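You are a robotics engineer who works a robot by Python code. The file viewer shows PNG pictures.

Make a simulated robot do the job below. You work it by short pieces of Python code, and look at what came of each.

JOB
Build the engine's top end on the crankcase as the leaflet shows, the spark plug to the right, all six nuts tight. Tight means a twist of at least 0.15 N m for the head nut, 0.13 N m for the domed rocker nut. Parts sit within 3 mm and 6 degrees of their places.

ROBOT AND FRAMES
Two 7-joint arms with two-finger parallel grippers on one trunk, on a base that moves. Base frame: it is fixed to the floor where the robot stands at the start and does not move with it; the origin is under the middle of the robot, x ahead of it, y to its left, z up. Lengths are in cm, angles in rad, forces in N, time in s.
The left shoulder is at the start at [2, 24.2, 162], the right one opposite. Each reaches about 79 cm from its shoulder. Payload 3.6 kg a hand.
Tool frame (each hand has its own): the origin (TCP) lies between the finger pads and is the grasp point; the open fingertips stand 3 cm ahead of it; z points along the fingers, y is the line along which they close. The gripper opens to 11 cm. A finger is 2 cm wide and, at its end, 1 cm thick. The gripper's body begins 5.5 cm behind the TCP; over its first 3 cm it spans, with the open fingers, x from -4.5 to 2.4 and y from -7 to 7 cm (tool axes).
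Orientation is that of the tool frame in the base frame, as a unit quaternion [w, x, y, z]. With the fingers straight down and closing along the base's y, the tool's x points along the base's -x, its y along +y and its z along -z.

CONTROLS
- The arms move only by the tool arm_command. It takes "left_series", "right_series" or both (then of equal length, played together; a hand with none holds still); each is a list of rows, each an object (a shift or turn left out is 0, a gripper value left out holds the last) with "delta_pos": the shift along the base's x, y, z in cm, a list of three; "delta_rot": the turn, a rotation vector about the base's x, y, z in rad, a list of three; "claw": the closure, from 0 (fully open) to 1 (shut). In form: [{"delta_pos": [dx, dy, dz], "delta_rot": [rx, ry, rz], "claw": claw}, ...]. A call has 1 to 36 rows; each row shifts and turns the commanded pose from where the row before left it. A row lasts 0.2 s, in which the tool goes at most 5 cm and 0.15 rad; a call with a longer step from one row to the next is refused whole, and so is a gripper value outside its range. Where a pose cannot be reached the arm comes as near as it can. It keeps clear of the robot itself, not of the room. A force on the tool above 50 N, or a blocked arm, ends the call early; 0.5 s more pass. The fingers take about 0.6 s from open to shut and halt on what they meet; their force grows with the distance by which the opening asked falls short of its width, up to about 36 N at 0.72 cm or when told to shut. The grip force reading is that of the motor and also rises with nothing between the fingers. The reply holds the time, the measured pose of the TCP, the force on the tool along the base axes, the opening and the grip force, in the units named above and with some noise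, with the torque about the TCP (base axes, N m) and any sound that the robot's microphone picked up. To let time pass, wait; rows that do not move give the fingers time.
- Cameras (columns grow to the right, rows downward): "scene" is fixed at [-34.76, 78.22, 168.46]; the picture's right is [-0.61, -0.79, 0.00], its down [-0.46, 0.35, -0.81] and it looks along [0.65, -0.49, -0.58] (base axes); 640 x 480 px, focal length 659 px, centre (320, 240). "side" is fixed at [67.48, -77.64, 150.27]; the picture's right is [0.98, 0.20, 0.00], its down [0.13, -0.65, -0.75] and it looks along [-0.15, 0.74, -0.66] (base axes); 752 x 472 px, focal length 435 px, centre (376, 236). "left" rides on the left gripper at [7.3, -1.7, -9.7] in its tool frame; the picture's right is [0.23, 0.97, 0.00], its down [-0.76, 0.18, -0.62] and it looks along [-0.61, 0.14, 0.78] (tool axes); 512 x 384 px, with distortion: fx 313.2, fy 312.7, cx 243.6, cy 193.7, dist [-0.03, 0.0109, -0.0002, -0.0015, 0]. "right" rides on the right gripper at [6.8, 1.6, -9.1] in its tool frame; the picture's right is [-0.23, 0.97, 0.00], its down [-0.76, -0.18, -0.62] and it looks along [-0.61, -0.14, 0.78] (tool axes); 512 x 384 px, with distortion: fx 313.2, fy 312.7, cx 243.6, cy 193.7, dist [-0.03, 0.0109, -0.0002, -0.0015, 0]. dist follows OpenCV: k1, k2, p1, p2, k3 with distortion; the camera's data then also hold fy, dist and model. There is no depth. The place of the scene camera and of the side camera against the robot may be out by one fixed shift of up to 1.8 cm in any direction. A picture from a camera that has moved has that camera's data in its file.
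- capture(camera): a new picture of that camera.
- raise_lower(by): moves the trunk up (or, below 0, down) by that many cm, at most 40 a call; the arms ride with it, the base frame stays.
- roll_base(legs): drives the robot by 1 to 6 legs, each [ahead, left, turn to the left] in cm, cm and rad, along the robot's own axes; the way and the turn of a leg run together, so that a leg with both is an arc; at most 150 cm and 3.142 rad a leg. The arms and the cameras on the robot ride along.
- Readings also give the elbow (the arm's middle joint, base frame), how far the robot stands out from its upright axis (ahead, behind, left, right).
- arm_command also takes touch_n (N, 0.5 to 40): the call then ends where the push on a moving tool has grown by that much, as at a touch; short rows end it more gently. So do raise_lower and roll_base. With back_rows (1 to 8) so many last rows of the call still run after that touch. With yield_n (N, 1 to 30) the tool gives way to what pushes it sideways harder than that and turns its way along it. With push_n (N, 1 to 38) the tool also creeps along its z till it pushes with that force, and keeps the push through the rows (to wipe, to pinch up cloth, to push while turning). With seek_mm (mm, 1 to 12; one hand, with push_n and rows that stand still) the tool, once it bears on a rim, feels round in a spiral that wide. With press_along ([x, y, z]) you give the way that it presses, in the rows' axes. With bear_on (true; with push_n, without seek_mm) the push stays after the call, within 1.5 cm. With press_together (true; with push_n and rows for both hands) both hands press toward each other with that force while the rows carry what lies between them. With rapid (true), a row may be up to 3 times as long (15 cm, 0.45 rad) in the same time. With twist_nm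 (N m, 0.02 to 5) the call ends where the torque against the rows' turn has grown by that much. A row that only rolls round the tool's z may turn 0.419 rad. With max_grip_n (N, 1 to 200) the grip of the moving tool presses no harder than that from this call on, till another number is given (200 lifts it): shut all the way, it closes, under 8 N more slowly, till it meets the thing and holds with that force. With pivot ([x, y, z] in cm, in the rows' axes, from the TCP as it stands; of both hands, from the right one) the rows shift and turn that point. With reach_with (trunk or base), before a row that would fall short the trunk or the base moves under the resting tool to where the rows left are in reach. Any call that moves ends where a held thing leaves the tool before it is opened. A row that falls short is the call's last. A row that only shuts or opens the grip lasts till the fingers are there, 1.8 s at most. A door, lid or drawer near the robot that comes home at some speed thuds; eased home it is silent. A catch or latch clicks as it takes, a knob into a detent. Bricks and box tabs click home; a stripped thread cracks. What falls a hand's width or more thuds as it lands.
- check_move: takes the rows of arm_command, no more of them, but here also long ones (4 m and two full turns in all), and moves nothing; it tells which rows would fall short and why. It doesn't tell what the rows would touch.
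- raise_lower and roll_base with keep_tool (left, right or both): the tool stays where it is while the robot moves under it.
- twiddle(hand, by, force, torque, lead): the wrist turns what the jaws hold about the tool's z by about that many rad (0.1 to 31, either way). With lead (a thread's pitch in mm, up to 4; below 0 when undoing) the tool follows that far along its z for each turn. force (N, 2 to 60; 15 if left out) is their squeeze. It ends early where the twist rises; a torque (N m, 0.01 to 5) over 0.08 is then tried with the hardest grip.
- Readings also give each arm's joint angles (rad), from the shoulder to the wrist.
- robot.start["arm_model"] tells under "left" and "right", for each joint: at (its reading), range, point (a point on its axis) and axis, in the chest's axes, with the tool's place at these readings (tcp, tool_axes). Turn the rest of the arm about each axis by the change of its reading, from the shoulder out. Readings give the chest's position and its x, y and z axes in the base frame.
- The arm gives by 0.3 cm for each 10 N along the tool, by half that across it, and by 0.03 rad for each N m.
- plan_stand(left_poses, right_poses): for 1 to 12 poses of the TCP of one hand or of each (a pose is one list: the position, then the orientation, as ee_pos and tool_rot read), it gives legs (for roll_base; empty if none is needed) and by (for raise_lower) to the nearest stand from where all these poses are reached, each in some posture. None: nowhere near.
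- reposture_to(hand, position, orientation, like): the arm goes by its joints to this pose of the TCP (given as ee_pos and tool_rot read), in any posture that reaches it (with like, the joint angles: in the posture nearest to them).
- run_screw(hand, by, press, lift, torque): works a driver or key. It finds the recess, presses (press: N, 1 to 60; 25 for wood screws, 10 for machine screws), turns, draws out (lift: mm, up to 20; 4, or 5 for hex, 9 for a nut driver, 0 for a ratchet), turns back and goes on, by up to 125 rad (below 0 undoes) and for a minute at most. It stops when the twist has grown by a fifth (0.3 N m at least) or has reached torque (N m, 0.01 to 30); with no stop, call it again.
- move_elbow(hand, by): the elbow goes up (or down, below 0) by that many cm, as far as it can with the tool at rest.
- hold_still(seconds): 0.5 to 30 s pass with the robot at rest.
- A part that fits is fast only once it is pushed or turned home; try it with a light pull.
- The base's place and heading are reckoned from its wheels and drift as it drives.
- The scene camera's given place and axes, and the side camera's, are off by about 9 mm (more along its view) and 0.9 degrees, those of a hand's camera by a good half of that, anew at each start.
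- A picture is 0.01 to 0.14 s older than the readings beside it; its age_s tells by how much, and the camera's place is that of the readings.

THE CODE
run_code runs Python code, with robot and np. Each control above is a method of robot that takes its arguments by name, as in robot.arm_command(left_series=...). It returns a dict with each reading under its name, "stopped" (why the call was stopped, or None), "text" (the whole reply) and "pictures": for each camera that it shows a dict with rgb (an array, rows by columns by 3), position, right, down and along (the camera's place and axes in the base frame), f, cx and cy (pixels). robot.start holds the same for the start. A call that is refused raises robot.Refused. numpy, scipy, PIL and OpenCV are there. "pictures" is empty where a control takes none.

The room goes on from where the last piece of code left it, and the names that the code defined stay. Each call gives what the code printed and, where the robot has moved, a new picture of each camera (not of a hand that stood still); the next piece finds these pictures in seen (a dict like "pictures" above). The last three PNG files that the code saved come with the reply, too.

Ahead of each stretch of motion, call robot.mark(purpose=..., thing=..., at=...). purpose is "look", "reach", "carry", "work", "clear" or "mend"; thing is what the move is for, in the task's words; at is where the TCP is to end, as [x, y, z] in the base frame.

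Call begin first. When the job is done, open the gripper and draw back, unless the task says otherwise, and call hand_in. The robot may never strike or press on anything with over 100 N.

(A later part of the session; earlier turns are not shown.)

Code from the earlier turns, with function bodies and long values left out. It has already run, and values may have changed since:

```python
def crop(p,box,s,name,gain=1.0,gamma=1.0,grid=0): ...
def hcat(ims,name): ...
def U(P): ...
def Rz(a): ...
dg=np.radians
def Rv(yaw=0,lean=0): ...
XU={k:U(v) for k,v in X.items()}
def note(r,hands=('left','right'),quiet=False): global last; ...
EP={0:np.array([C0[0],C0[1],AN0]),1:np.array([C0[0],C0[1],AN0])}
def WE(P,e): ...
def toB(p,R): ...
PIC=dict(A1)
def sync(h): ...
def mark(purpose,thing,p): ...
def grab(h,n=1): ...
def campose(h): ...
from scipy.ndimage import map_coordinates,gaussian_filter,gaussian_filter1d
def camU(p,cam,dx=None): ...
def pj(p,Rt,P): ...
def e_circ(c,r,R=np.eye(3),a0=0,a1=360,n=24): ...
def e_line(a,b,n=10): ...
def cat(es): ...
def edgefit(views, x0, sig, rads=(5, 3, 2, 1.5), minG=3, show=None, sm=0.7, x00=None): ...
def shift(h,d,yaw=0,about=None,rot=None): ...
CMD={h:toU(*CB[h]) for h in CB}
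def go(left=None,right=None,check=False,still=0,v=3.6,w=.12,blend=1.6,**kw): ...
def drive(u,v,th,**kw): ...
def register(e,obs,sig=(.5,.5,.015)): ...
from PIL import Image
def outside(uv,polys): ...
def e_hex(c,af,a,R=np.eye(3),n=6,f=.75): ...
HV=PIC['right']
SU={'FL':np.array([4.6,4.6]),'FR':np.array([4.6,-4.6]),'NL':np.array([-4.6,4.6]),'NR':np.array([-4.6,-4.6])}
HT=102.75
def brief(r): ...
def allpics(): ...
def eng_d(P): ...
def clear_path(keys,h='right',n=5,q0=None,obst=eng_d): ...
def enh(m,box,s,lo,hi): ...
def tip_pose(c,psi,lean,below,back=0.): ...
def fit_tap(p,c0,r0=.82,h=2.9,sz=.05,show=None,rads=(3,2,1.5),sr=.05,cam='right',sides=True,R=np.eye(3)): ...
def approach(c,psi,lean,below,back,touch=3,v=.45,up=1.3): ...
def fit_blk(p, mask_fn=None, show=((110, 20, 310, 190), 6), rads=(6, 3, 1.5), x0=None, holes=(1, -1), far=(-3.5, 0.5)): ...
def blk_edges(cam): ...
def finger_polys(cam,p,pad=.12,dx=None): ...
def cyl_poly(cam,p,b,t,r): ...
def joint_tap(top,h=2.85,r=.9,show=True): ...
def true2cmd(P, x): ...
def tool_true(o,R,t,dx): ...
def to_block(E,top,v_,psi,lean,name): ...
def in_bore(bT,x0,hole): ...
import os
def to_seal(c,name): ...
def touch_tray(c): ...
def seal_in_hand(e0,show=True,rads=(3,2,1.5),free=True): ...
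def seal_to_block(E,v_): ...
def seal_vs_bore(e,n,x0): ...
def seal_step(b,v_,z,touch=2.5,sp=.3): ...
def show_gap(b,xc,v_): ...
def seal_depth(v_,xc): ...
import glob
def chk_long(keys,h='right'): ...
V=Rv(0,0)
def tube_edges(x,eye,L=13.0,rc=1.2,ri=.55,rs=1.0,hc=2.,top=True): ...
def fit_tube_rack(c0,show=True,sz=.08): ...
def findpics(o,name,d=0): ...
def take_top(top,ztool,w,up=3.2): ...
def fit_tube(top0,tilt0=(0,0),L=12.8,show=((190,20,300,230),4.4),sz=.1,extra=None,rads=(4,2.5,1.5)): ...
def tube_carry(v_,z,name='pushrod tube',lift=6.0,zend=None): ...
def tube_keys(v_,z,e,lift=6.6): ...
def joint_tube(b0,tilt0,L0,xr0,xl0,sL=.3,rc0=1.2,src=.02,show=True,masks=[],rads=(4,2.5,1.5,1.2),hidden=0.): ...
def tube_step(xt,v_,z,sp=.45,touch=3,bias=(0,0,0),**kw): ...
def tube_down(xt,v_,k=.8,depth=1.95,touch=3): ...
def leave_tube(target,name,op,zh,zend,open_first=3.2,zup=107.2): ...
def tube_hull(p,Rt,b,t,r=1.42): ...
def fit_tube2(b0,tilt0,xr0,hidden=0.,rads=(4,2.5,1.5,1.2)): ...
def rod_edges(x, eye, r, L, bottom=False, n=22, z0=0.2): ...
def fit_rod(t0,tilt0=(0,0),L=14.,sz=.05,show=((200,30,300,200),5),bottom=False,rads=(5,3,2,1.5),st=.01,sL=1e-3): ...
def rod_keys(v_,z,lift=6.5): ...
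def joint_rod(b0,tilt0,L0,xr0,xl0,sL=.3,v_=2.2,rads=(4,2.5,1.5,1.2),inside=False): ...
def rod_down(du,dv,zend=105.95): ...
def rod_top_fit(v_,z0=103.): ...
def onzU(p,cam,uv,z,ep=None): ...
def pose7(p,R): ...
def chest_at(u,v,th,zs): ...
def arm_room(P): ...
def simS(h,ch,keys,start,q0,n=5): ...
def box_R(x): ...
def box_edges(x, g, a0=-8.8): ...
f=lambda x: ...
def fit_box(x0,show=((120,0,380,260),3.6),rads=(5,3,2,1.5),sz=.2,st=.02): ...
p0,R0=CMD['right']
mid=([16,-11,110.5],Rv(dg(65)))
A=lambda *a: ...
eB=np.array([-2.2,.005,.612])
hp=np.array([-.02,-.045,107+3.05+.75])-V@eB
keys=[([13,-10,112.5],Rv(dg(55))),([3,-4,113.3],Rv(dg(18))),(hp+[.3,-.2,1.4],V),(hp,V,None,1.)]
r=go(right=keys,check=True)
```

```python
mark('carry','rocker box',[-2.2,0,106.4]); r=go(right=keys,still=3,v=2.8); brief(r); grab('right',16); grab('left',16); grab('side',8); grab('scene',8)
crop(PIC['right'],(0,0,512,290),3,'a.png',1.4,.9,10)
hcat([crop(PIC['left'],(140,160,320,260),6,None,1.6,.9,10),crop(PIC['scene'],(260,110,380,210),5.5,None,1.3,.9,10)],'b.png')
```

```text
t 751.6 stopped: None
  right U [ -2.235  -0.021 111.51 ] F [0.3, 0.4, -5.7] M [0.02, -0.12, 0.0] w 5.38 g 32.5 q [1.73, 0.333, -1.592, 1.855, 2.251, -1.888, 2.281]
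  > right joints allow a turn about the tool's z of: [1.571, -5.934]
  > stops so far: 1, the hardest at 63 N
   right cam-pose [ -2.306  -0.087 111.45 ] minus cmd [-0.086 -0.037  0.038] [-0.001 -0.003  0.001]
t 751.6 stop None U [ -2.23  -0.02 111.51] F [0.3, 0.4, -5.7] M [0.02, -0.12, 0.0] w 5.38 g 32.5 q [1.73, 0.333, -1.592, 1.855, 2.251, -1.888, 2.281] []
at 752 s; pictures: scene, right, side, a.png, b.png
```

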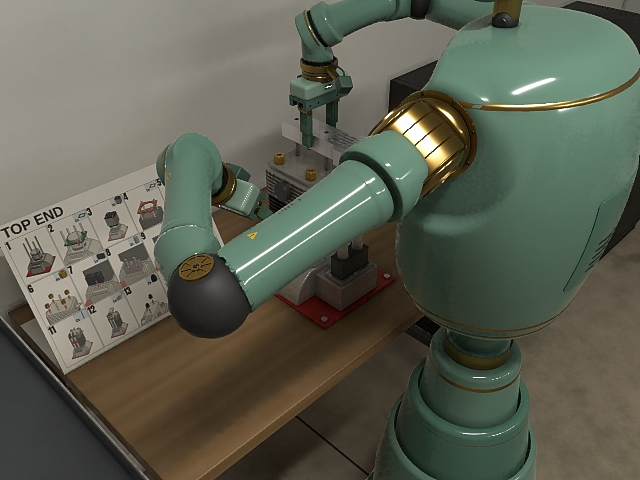

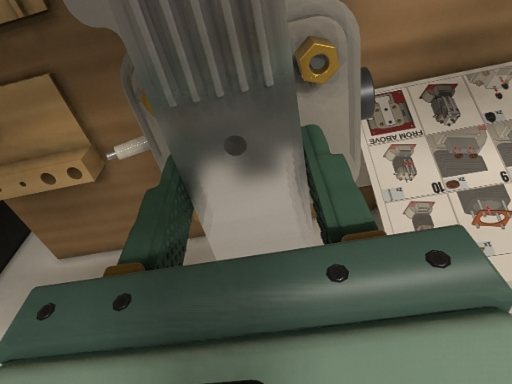

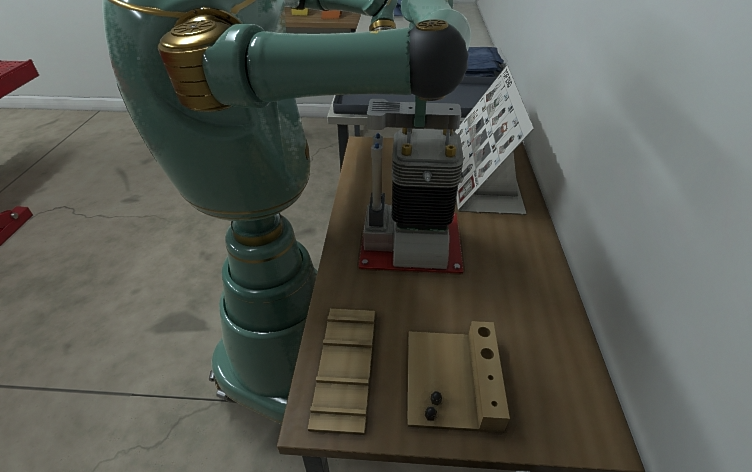

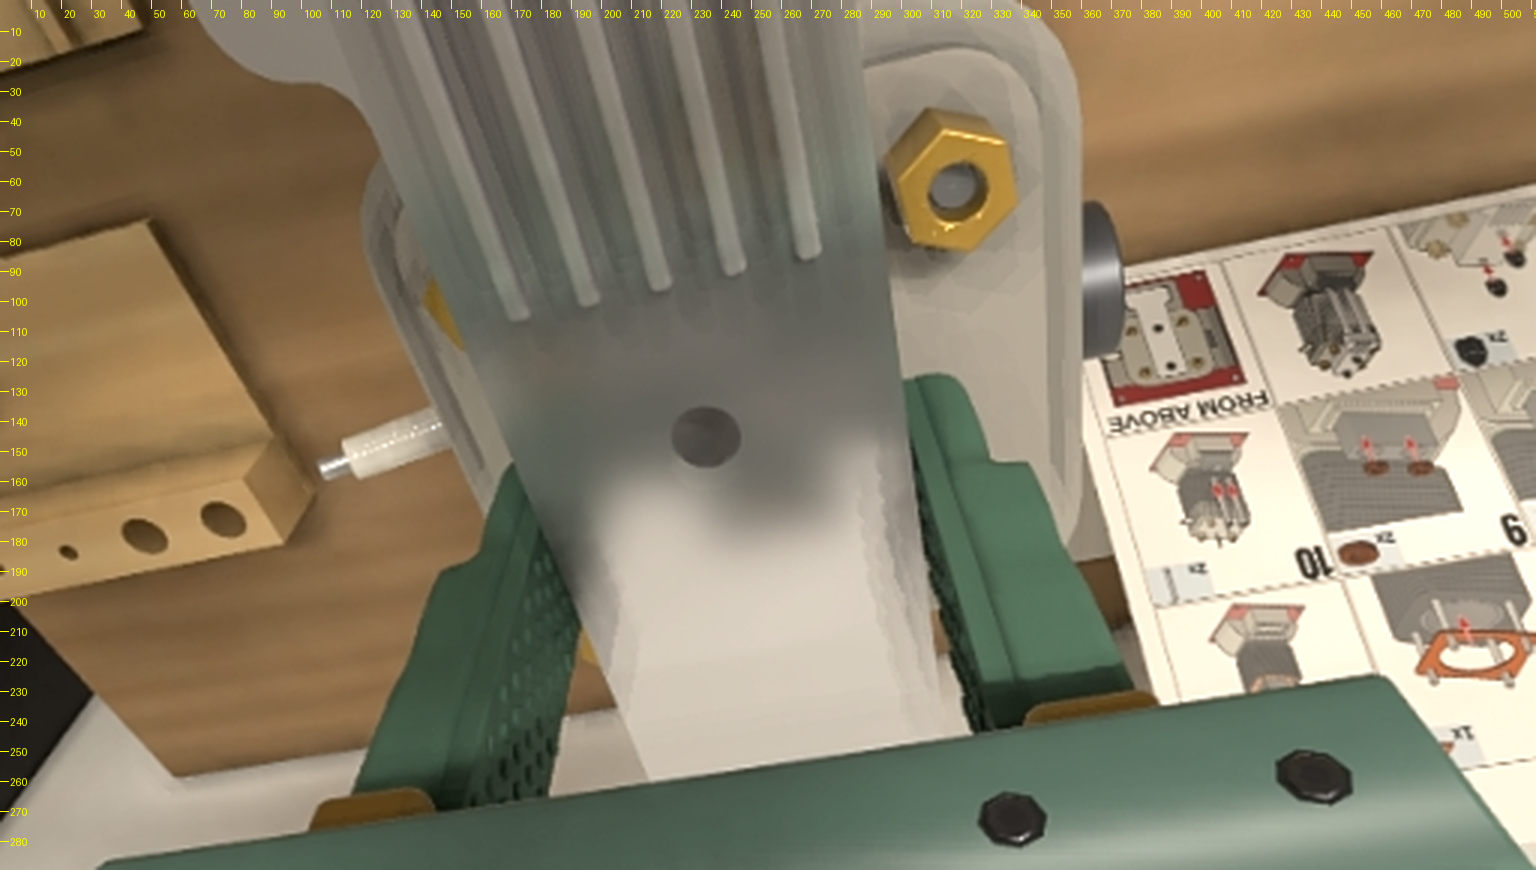

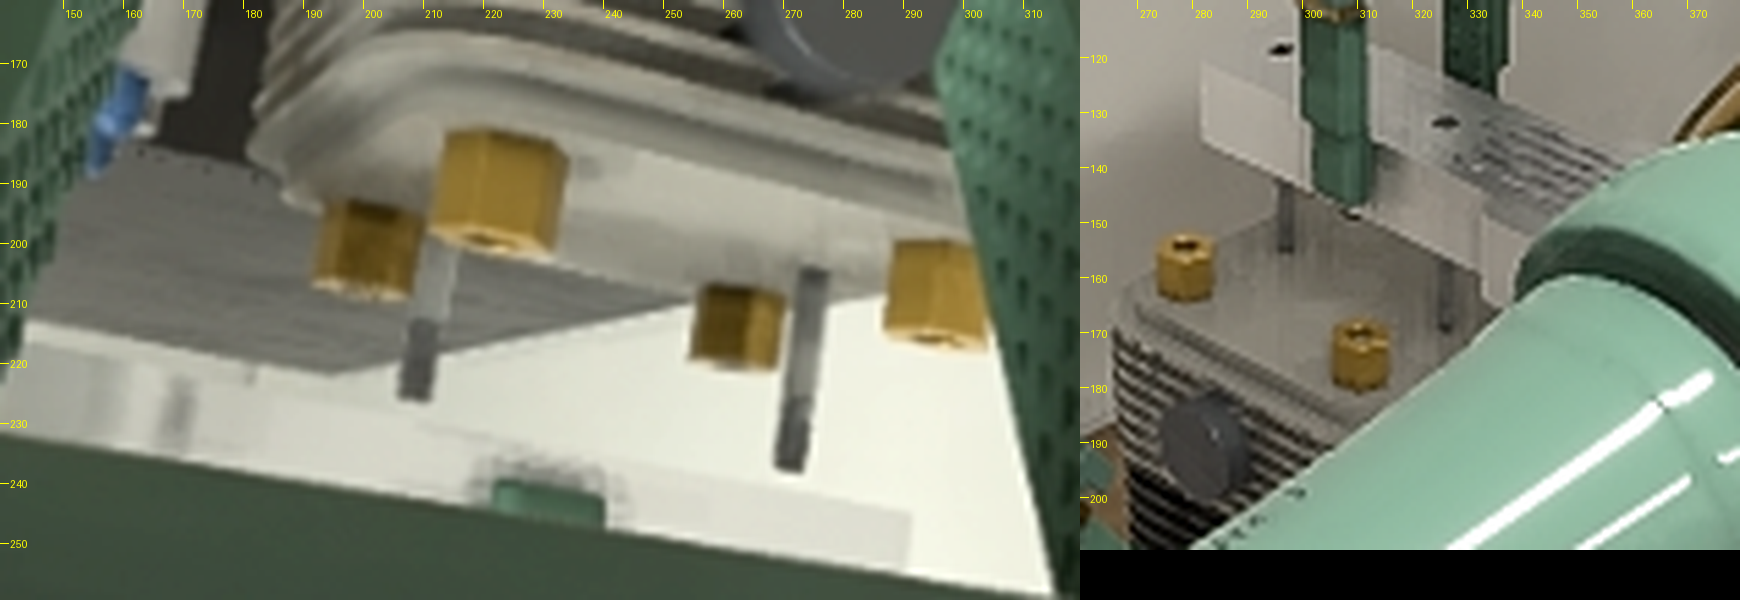

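```python
import json
fs=sorted(glob.glob('pics/*_right.json'),key=lambda s:int(os.path.basename(s).split('_')[0]))
print(len(fs),json.load(open(fs[-1])))
def load_near(pos,tol=.4,last_n=600):
    out=[]
    for f_ in fs[-last_n:]:
        j=json.load(open(f_))
        if 'position' in j and np.linalg.norm(np.array(j['position'])-pos)<tol: out.append((f_,j))
    return out
e4=EP[4]; tcp=np.array([-11.224,-2.305,124.628]); camp=tcp+V@[6.8,1.6,-9.1]
L_=load_near(WE(camp,e4),.8); print(len(L_))
RH=dict(PIC['right']); RH['rgb']=np.clip(np.mean([np.array(Image.open(f_.replace('.json','.png')).convert('RGB')).astype(float) for f_,j in L_],0)+.5,0,255).astype(np.uint8)
for k in ['position','right','down','along']: RH[k]=np.mean([j[k] for f_,j in L_],0)
RH['ep']=4
hcat([crop(RH,(190,30,380,230),4.5,None,1.4,.9,10),crop(HV,(60,0,420,280),2.5,None,1.4,.9,20)],'a.png')
```

```text
1680 {'position': [51.48, 7.81, 120.53], 'right': [0.0968, 0.9953, 0.0007], 'down': [0.777, -0.076, 0.6248], 'along': [0.622, -0.0599, -0.7808], 'f': 313.2, 'cx': 243.6, 'cy': 193.7, 'fy': 312.7, 'dist': [-0.03, 0.0109, -0.0002, -0.0015, 0], 'model': 'radial', 'age_s': 0.044}
18
at 752 s; pictures: a.png
```

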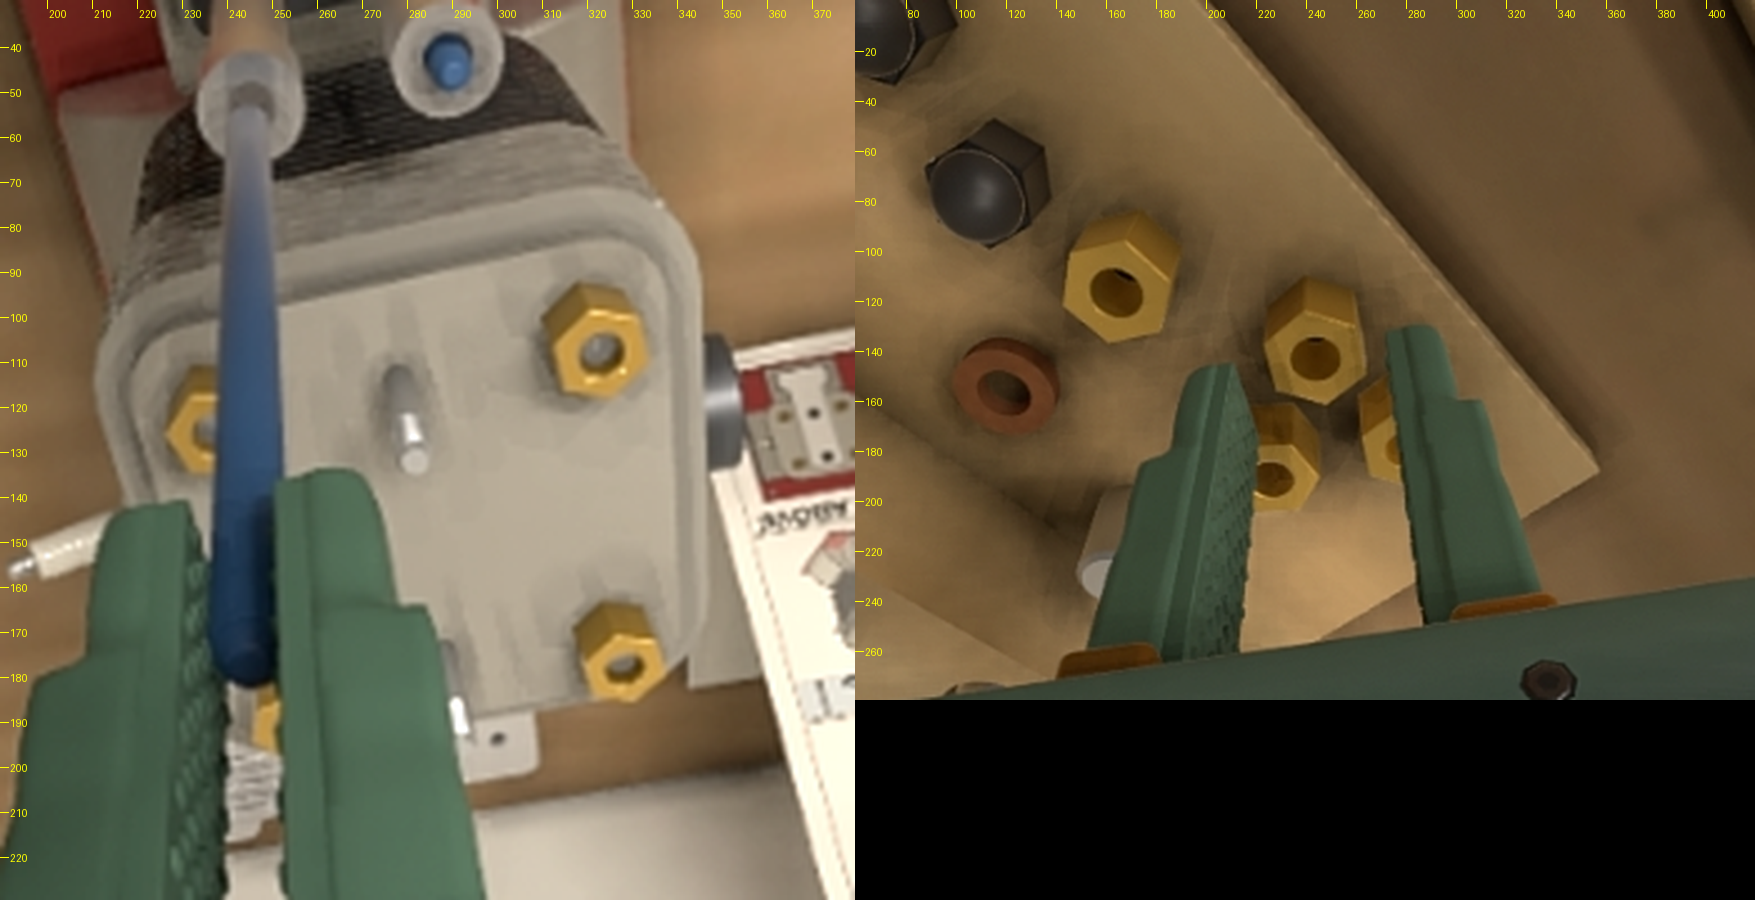

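```python
def hexangle(p,Rt,c,af=2.005):
    im=gaussian_filter(p['rgb'].astype(float).sum(2),.7); gy,gx=np.gradient(im); gm=np.hypot(gx,gy); best=(0,)
    for dx in np.arange(-.3,.31,.05):
        for dy in np.arange(-.3,.31,.05):
            for a in np.arange(-30,30,3):
                cc=np.array(c)+[dx,dy,0]; uv=pj(p,Rt,cat([e_hex(cc,af,dg(a)),e_circ(cc,.525,n=12)])[0]); s=np.sqrt(map_coordinates(gm,[uv[:,1],uv[:,0]],order=1)).mean()
                if s>best[0]: best=(s,cc,dg(a))
    return best[1],best[2]
cNL,aNL=hexangle(PIC['right'],camU(PIC['right'],'right'),[-4.6,4.6,104.6]); c2,aNL2=hexangle(RH,camU(RH,'right'),[-4.6,4.6,104.6]); c3,aFL=hexangle(RH,camU(RH,'right'),[4.6,4.6,104.6]); print(cNL,aNL,c2,aNL2,c3,aFL)
def head_lines(h,left=(-4.3,4.3),right=None,near=None):
    # h: du,dv,yaw of the head, half width, z of the top fin
    Q=Rz(h[2]); L=lambda a,b:np.array([h[0],h[1],h[4]])+Q@[a,b,0]; es=[]
    if left: es+=[e_line(L(left[0],h[3]),L(left[1],h[3]),16)]
    if right: es+=[e_line(L(right[0],-h[3]),L(right[1],-h[3]),8)]
    if near: es+=[e_line(L(-h[3],near[0]),L(-h[3],near[1]),12)]
    return es
def stud_pos(h,sg): return np.array([h[0],h[1],0])+Rz(h[2])@[4.2*sg,0,0]
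def fRH(x):
    Rt=camU(RH,'right',np.r_[x[0:3],0,x[3],x[4]]); h=x[5:10]; s=stud_pos(h,-1); a=np.degrees(np.arctan2(Rt[1][1]-s[1],Rt[1][0]-s[0]))
    es=[e_hex(A(-4.6,4.6,104.6),2.005,x[10],n=4),e_circ([-4.6,4.6,104.6],.525,n=14),e_hex(A(4.6,4.6,104.6),2.005,x[11],n=4),e_circ([4.6,4.6,104.6],.525,n=12),e_circ([-4.6,-4.6,104.6],.525,a0=200,a1=340,n=7),
        e_circ(s+[0,0,106.96],.396,a0=a+70,a1=a+290,n=12),e_circ(s+[0,0,HT],.4,a0=a-60,a1=a+60,n=7)]+head_lines(h,right=(-4.4,-1),near=(0,4.3))
    return (Rt,)+cat(es)
x0=np.r_[A(-4.6,4.6,104.6)-c2,0,0,-.02,-.045,0,7.6,101.9,aNL2,aFL]
xh,sd=edgefit([(RH,fRH)],x0,[.2,.2,.2,.003,.01,.08,.08,.01,.1,.15,.1,.1],rads=(3,2,1.5,1.2),minG=1,show=[((190,60,380,200),6)]); print(xh,sd)
```

```text
[ -4.75   4.55 104.6 ] -0.4188790204786391 [ -4.75   4.6  104.6 ] -0.4188790204786391 [  4.4    4.65 104.6 ] -0.3665191429188092
fit: n 133 med|r| 0.11 px
[  0.105   0.032   0.209   0.002  -0.003   0.033  -0.088  -0.003   7.638 101.904  -0.385  -0.346] [0.068 0.029 0.084 0.002 0.002 0.021 0.017 0.004 0.017 0.043 0.028 0.04 ]
at 752 s; pictures: a.png
```

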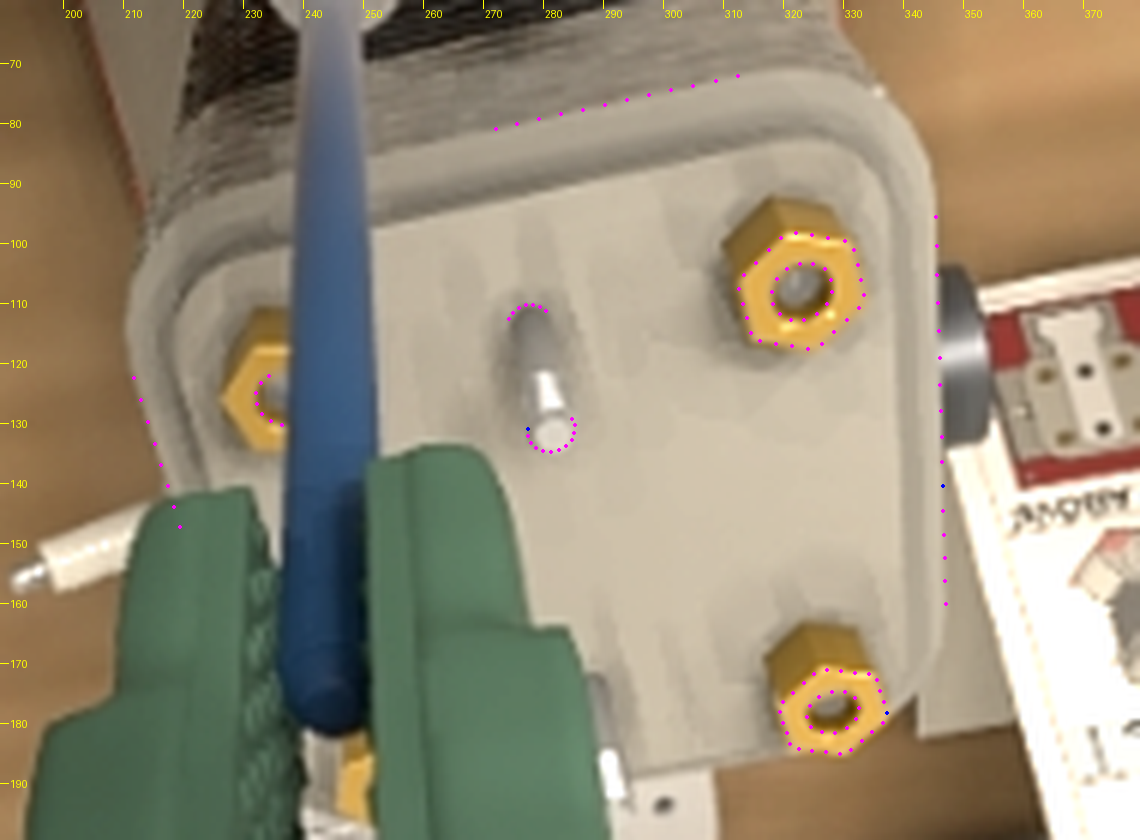

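```python
HH=np.array([0.01,-.075,-.002,7.63,101.9]); aNL=xh[10]
def box_vs_head(xc0=np.zeros(5),right=(-4.3,1.5),show=True):
    p=PIC['right']; o,R=campose('right'); xb,e,Q=fit_box(np.r_[o+R@eB,np.arctan2(-R[1,0],-R[0,0]),0,0],show=None,rads=(3,2,1.5),st=.01)
    Rt0=camU(p,'right',np.r_[xc0[:3],0,xc0[3:5]]); t=camU(p,'right')[1]
    outl=pj(p,camU(p,'right'),np.array([xb[:3]+box_R(xb)@[a,b,0] for a,b in ((-8.5,2.85),(6.3,2.85),(6.3,-2.85),(-8.5,-2.85))]))
    P,T=cat([e_hex(A(-4.6,4.6,104.6),2.005,aNL,n=5),e_circ([-4.6,4.6,104.6],.525,n=18)]+head_lines(HH,right=right)); uv=pj(p,Rt0,P); m=outside(uv,finger_polys('right',p,.15)+[outl])&(uv[:,1]>3)
    x,sd=edgefit([(p,lambda x:(camU(p,'right',np.r_[x[:3],0,x[3:5]]),P[m],T[m]))],xc0,[.2,.2,.2,.002,.008],rads=(4,2.5,1.5,1.2),minG=1,show=[((100,10,380,200),4.5)] if show else None)
    c,Qb=tool_true(xb[:3],box_R(xb),t,np.r_[x[:3],0,x[3:5]]); hs=[c+Qb@[s*4.2,0,-3.05] for s in (-1,1)]
    err=[hs[i][:2]-stud_pos(HH,s)[:2] for i,s in enumerate((-1,1))]
    print('cam',x,sd,'\nhole bottoms',hs,'\nerr',err,'up axis',Qb[:,2]); return x,np.array(err),hs
xc,err,hs=box_vs_head(np.array([.15,.05,0,0,0]))
Rl=camU(PIC['left'],'left'); print('left cam: studs',pj(PIC['left'],Rl,np.array([stud_pos(HH,s)+[0,0,106.96] for s in (-1,1)])),'far corner',pj(PIC['left'],Rl,np.array([[6.21,2.0,hs[1][2]],[6.21,-2.0,hs[1][2]]])))
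im=enh(PIC['left']['rgb'].astype(float),(200,215,310,258),12,120,200); im.save('b.png')
```

```text
fit: n 44 med|r| 0.08 px
box [ -0.094  -0.08  110.861] yaw 0.01 tilt [ 0.    -0.005] in tool [-2.21   0.005  0.596] a-axis in tool [-1.    -0.001 -0.002] sd [0.012 0.007 0.027 0.001 0.007 0.004]
fit: n 70 med|r| 0.17 px
cam [ 0.119  0.125  0.028  0.    -0.009] [0.034 0.014 0.026 0.002 0.002] 
hole bottoms [array([ -4.176,  -0.012, 107.817]), array([  4.223,  -0.086, 107.859])] 
err [array([0.014, 0.055]), array([ 0.013, -0.003])] up axis [-0.005 -0.     1.   ]
left cam: studs [[207.87  225.451]
 [270.064 237.33 ]] far corner [[291.027 247.16 ]
 [275.584 246.431]]
at 752 s; pictures: a.png, b.png
```

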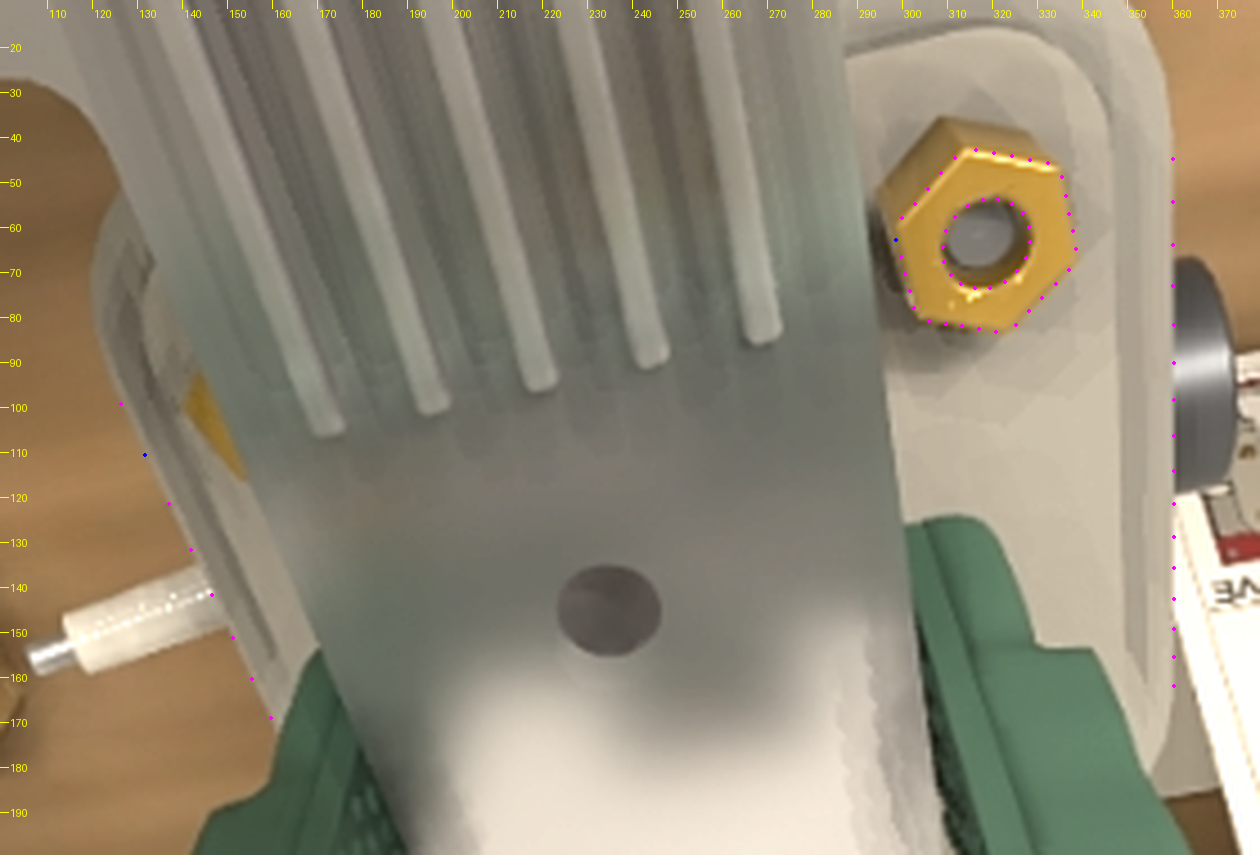

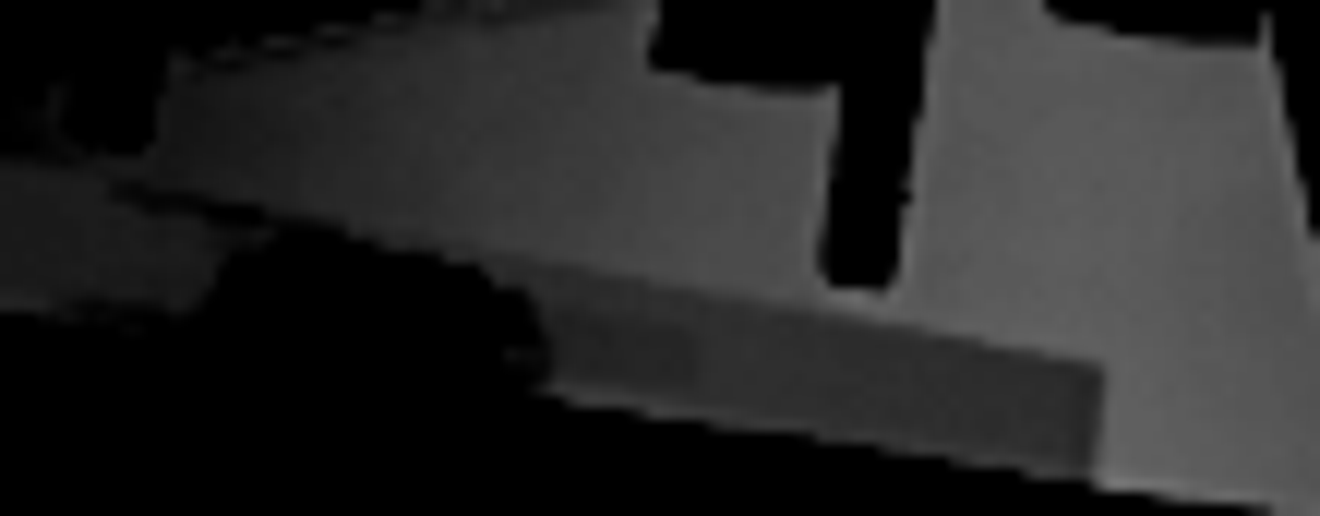

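```python
tg=shift('right',[0,-.03,0],yaw=.005); z0=campose('right')[0][2]
r=go(right=[(tg[0]-[0,0,.25],tg[1],None,.2),(tg[0]-[0,0,1.2],tg[1],None,.12),(tg[0]-[0,0,2.2],tg[1],None,.25)],blend=.2,touch_n=4,still=2); brief(r); grab('right',16); grab('left',12); print('down',z0-campose('right')[0][2])
xc,err,hs=box_vs_head(xc)
crop(PIC['left'],(140,160,320,260),6,'b.png',1.6,.9,10)
```

```text
t 755.0 stopped: None
  right U [ -2.436  -0.014 109.28 ] F [0.0, 0.2, -6.4] M [0.0, -0.13, 0.01] w 5.38 g 32.9 q [1.672, 0.335, -1.588, 1.864, 2.192, -1.887, 2.286]
  > right joints allow a turn about the tool's z of: [1.571, -5.76]
  > stops so far: 1, the hardest at 63 N
   right cam-pose [ -2.389  -0.021 109.346] minus cmd [-0.169  0.059  0.134] [ 0.001 -0.004 -0.003]
t 755.0 stop None U [ -2.44  -0.01 109.28] F [0.0, 0.2, -6.4] M [0.0, -0.13, 0.01] w 5.38 g 32.9 q [1.672, 0.335, -1.588, 1.864, 2.192, -1.887, 2.286] []
down 2.1046398070723313
fit: n 42 med|r| 0.07 px
box [ -0.173  -0.016 108.749] yaw 0.04 tilt [-0.001 -0.006] in tool [-2.214  0.001  0.605] a-axis in tool [-1.    -0.001 -0.002] sd [0.013 0.007 0.025 0.001 0.007 0.004]
fit: n 71 med|r| 0.16 px
cam [ 0.151 -0.012 -0.095  0.    -0.009] [0.03  0.012 0.022 0.002 0.002] 
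hole bottoms [array([ -4.222,  -0.089, 105.58 ]), array([  4.177,  -0.155, 105.626])] 
err [array([-0.032, -0.022]), array([-0.033, -0.072])] up axis [-0.005  0.002  1.   ]
at 755 s; pictures: scene, right, side, a.png, b.png
```

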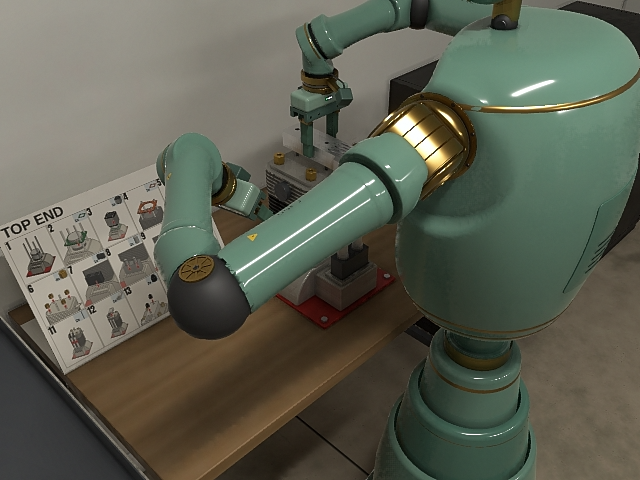

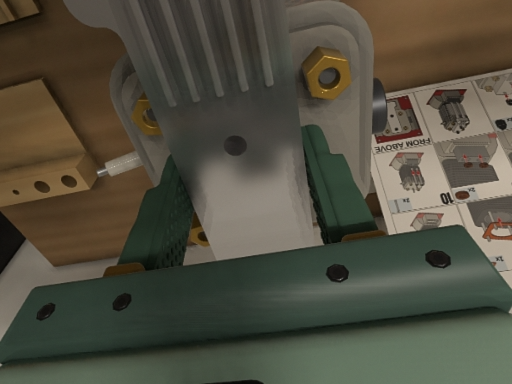

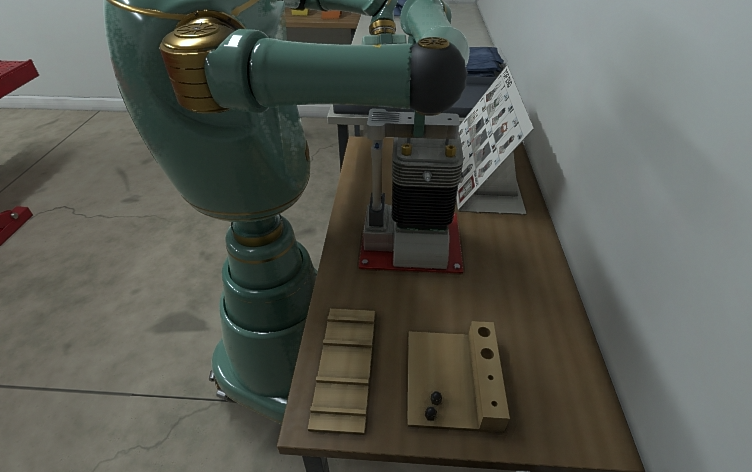

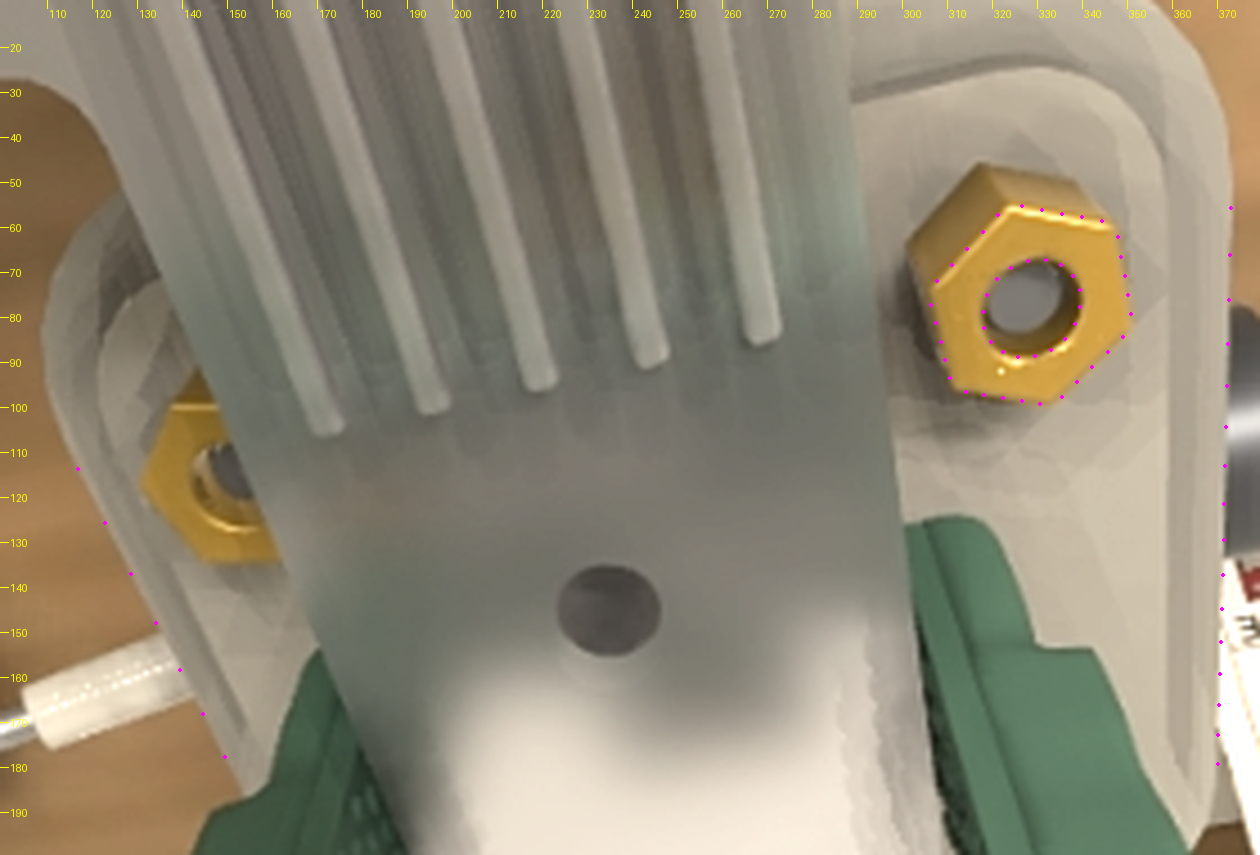

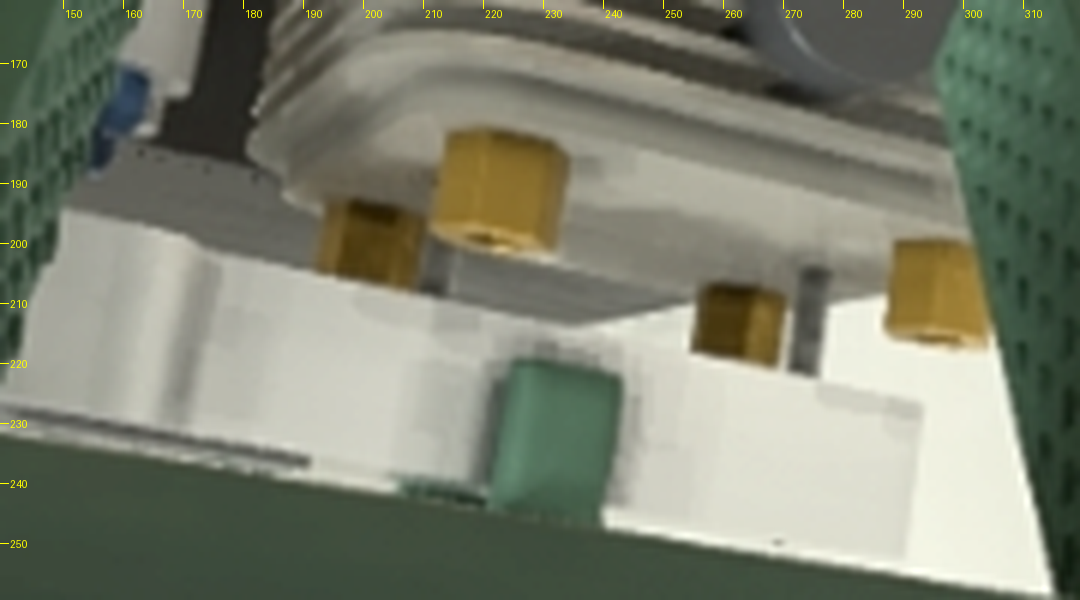

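```python
tg=shift('right',[.03,.04,0],yaw=.002); z0=campose('right')[0][2]
r=go(right=[(tg[0]-[0,0,1.3],tg[1],None,.35),(tg[0]-[0,0,3.35],tg[1],None,.16)],blend=.2,touch_n=5,still=2); brief(r); grab('right',16); grab('left',12); grab('side',12); print('down',z0-campose('right')[0][2])
xc,err,hs=box_vs_head(xc)
hcat([crop(PIC['left'],(140,140,320,250),6,None,1.6,.9,10),crop(PIC['side'],(355,100,470,190),6,None,1.5,.9,10)],'b.png')
```

```text
t 758.6 stopped: stopped in row 15 (right hand): the force on the tool changed by as much as was asked; the commanded pose now lies on the row's line, as far along as the tool got
  right U [ -2.257   0.043 106.56 ] F [-0.1, 0.6, -3.9] M [-0.01, -0.02, 0.03] w 5.38 g 32.4 q [1.614, 0.333, -1.611, 1.857, 2.114, -1.854, 2.267]
  > right joints allow a turn about the tool's z of: [1.571, -5.76]
  > stops so far: 1, the hardest at 63 N
  > stopped in row 15 (right hand): the force on the tool changed by as much as was asked; the commanded pose now lies on the row's line, as far along as the tool got
   right cam-pose [ -2.301  -0.047 106.553] minus cmd [-0.111 -0.007  0.691] [ 0.    -0.    -0.003]
  cmd reset to [ -2.19   -0.04  106.556]
t 758.6 stop stopped in row 15 (right hand): the force on the tool changed by as much as was asked; the commanded pose now lies on the row's line, as far along as the tool got U [ -2.26   0.04 106.56] F [-0.1, 0.6, -3.9] M [-0.01, -0.02, 0.03] w 5.38 g 32.4 q [1.614, 0.333, -1.611, 1.857, 2.114, -1.854, 2.267] []
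down 2.792757783024541
fit: n 38 med|r| 0.09 px
box [ -0.085  -0.043 105.965] yaw 0.08 tilt [0.006 0.001] in tool [-2.216 -0.004  0.589] a-axis in tool [-1.    -0.002  0.002] sd [0.019 0.007 0.029 0.001 0.01  0.004]
fit: n 70 med|r| 0.21 px
cam [ 0.111  0.022 -0.01   0.    -0.011] [0.025 0.012 0.02  0.002 0.002] 
hole bottoms [array([ -4.199,  -0.076, 102.908]), array([  4.2  ,  -0.156, 102.898])] 
err [array([-0.009, -0.01 ]), array([-0.01 , -0.073])] up axis [ 0.001 -0.006  1.   ]
at 759 s; pictures: scene, right, side, a.png, b.png
```

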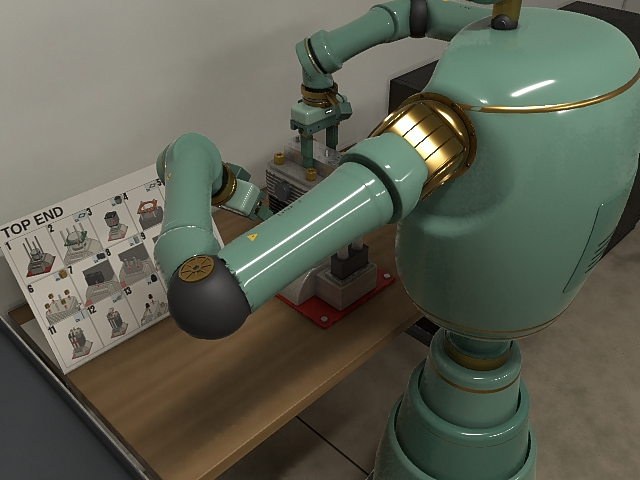

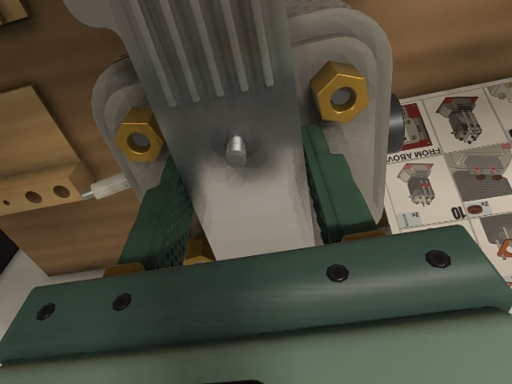

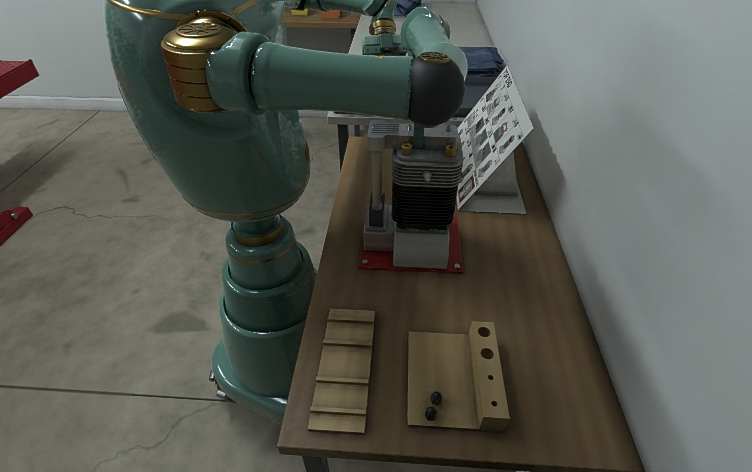

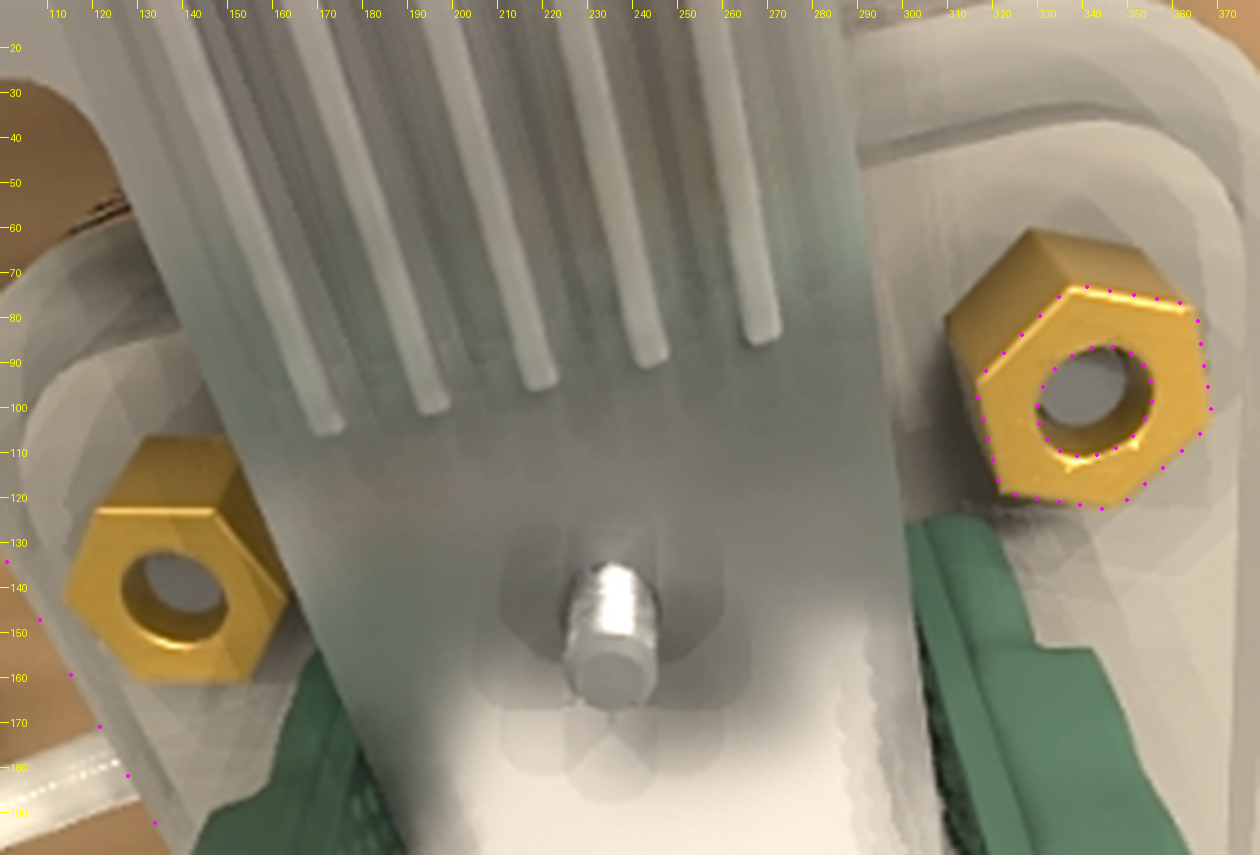

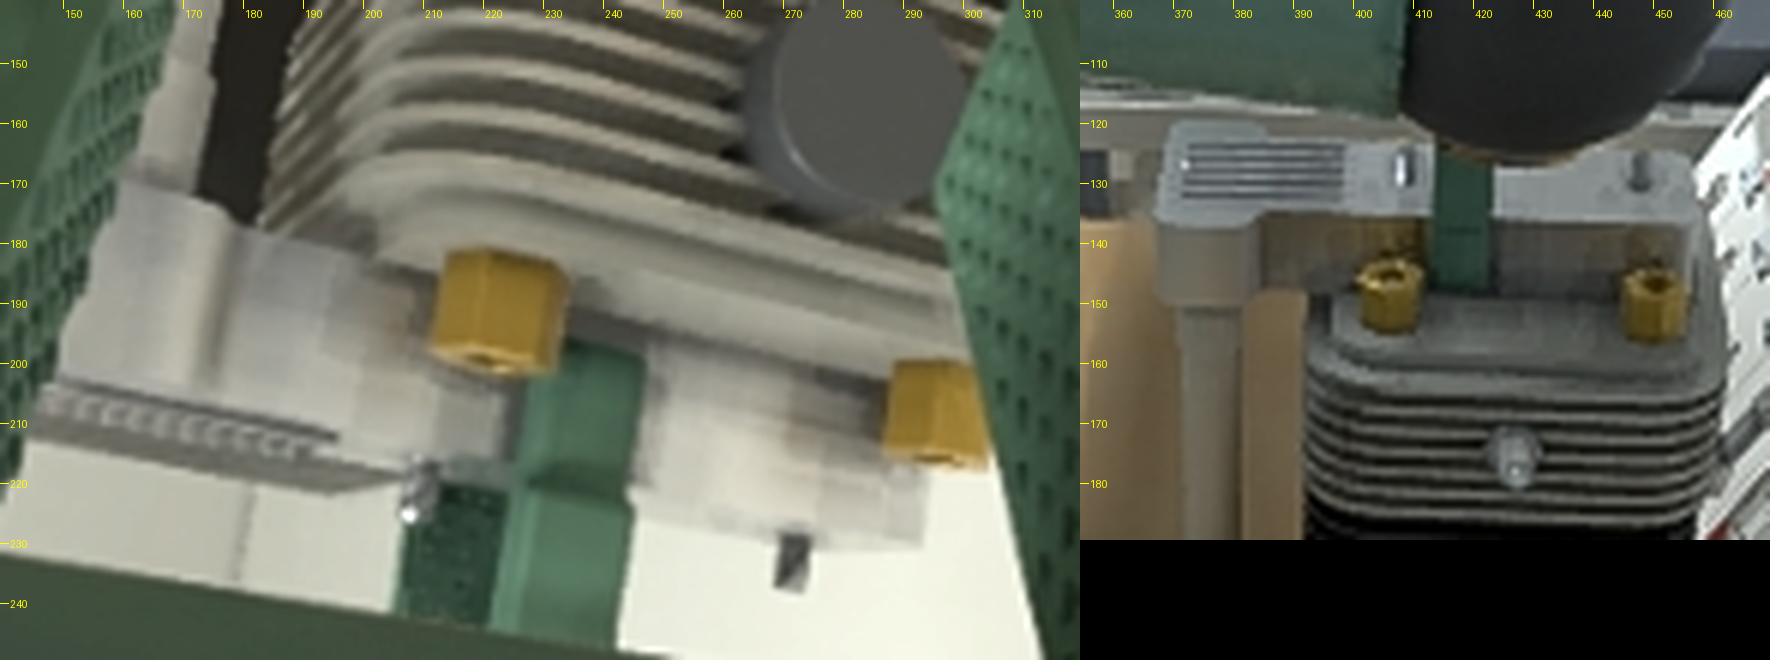

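```python
mark('work','rocker box',CMD['right'][0]-[0,0,.1]); z0=campose('right')[0][2]
r=go(right=[shift('right',[0,0,-.5])+(None,.12)],still=3); brief(r); grab('right',16); grab('left',12); print('down',z0-campose('right')[0][2])
xc,err,hs=box_vs_head(xc,show=False)
crop(PIC['left'],(140,140,320,250),6,'b.png',1.6,.9,10)
```

```text
t 760.5 stopped: None
  right U [ -2.227   0.039 106.63 ] F [-0.9, -0.4, 5.9] M [-0.27, -0.28, 0.05] w 5.38 g 32.5 q [1.614, 0.33, -1.613, 1.852, 2.115, -1.854, 2.264]
  > right joints allow a turn about the tool's z of: [1.571, -5.76]
  > stops so far: 1, the hardest at 63 N
   right cam-pose [ -2.366  -0.073 106.552] minus cmd [-0.176 -0.033  0.495] [-0.004 -0.001 -0.002]
t 760.5 stop None U [ -2.23   0.04 106.63] F [-0.9, -0.4, 5.9] M [-0.27, -0.28, 0.05] w 5.38 g 32.5 q [1.614, 0.33, -1.613, 1.852, 2.115, -1.854, 2.264] []
down 0.0011254026291425134
fit: n 40 med|r| 0.18 px
box [ -0.104  -0.06  105.953] yaw 0.19 tilt [-0.007 -0.   ] in tool [-2.261  0.004  0.601] a-axis in tool [-1.    -0.002  0.001] sd [0.018 0.008 0.029 0.001 0.011 0.004]
fit: n 70 med|r| 0.16 px
cam [ 0.191  0.128 -0.028 -0.    -0.009] [0.025 0.012 0.02  0.002 0.002] 
hole bottoms [array([ -4.129,  -0.026, 102.875]), array([  4.27 ,  -0.077, 102.876])] 
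err [array([0.061, 0.041]), array([0.06 , 0.007])] up axis [-0.     0.007  1.   ]
at 761 s; pictures: scene, side, b.png
```

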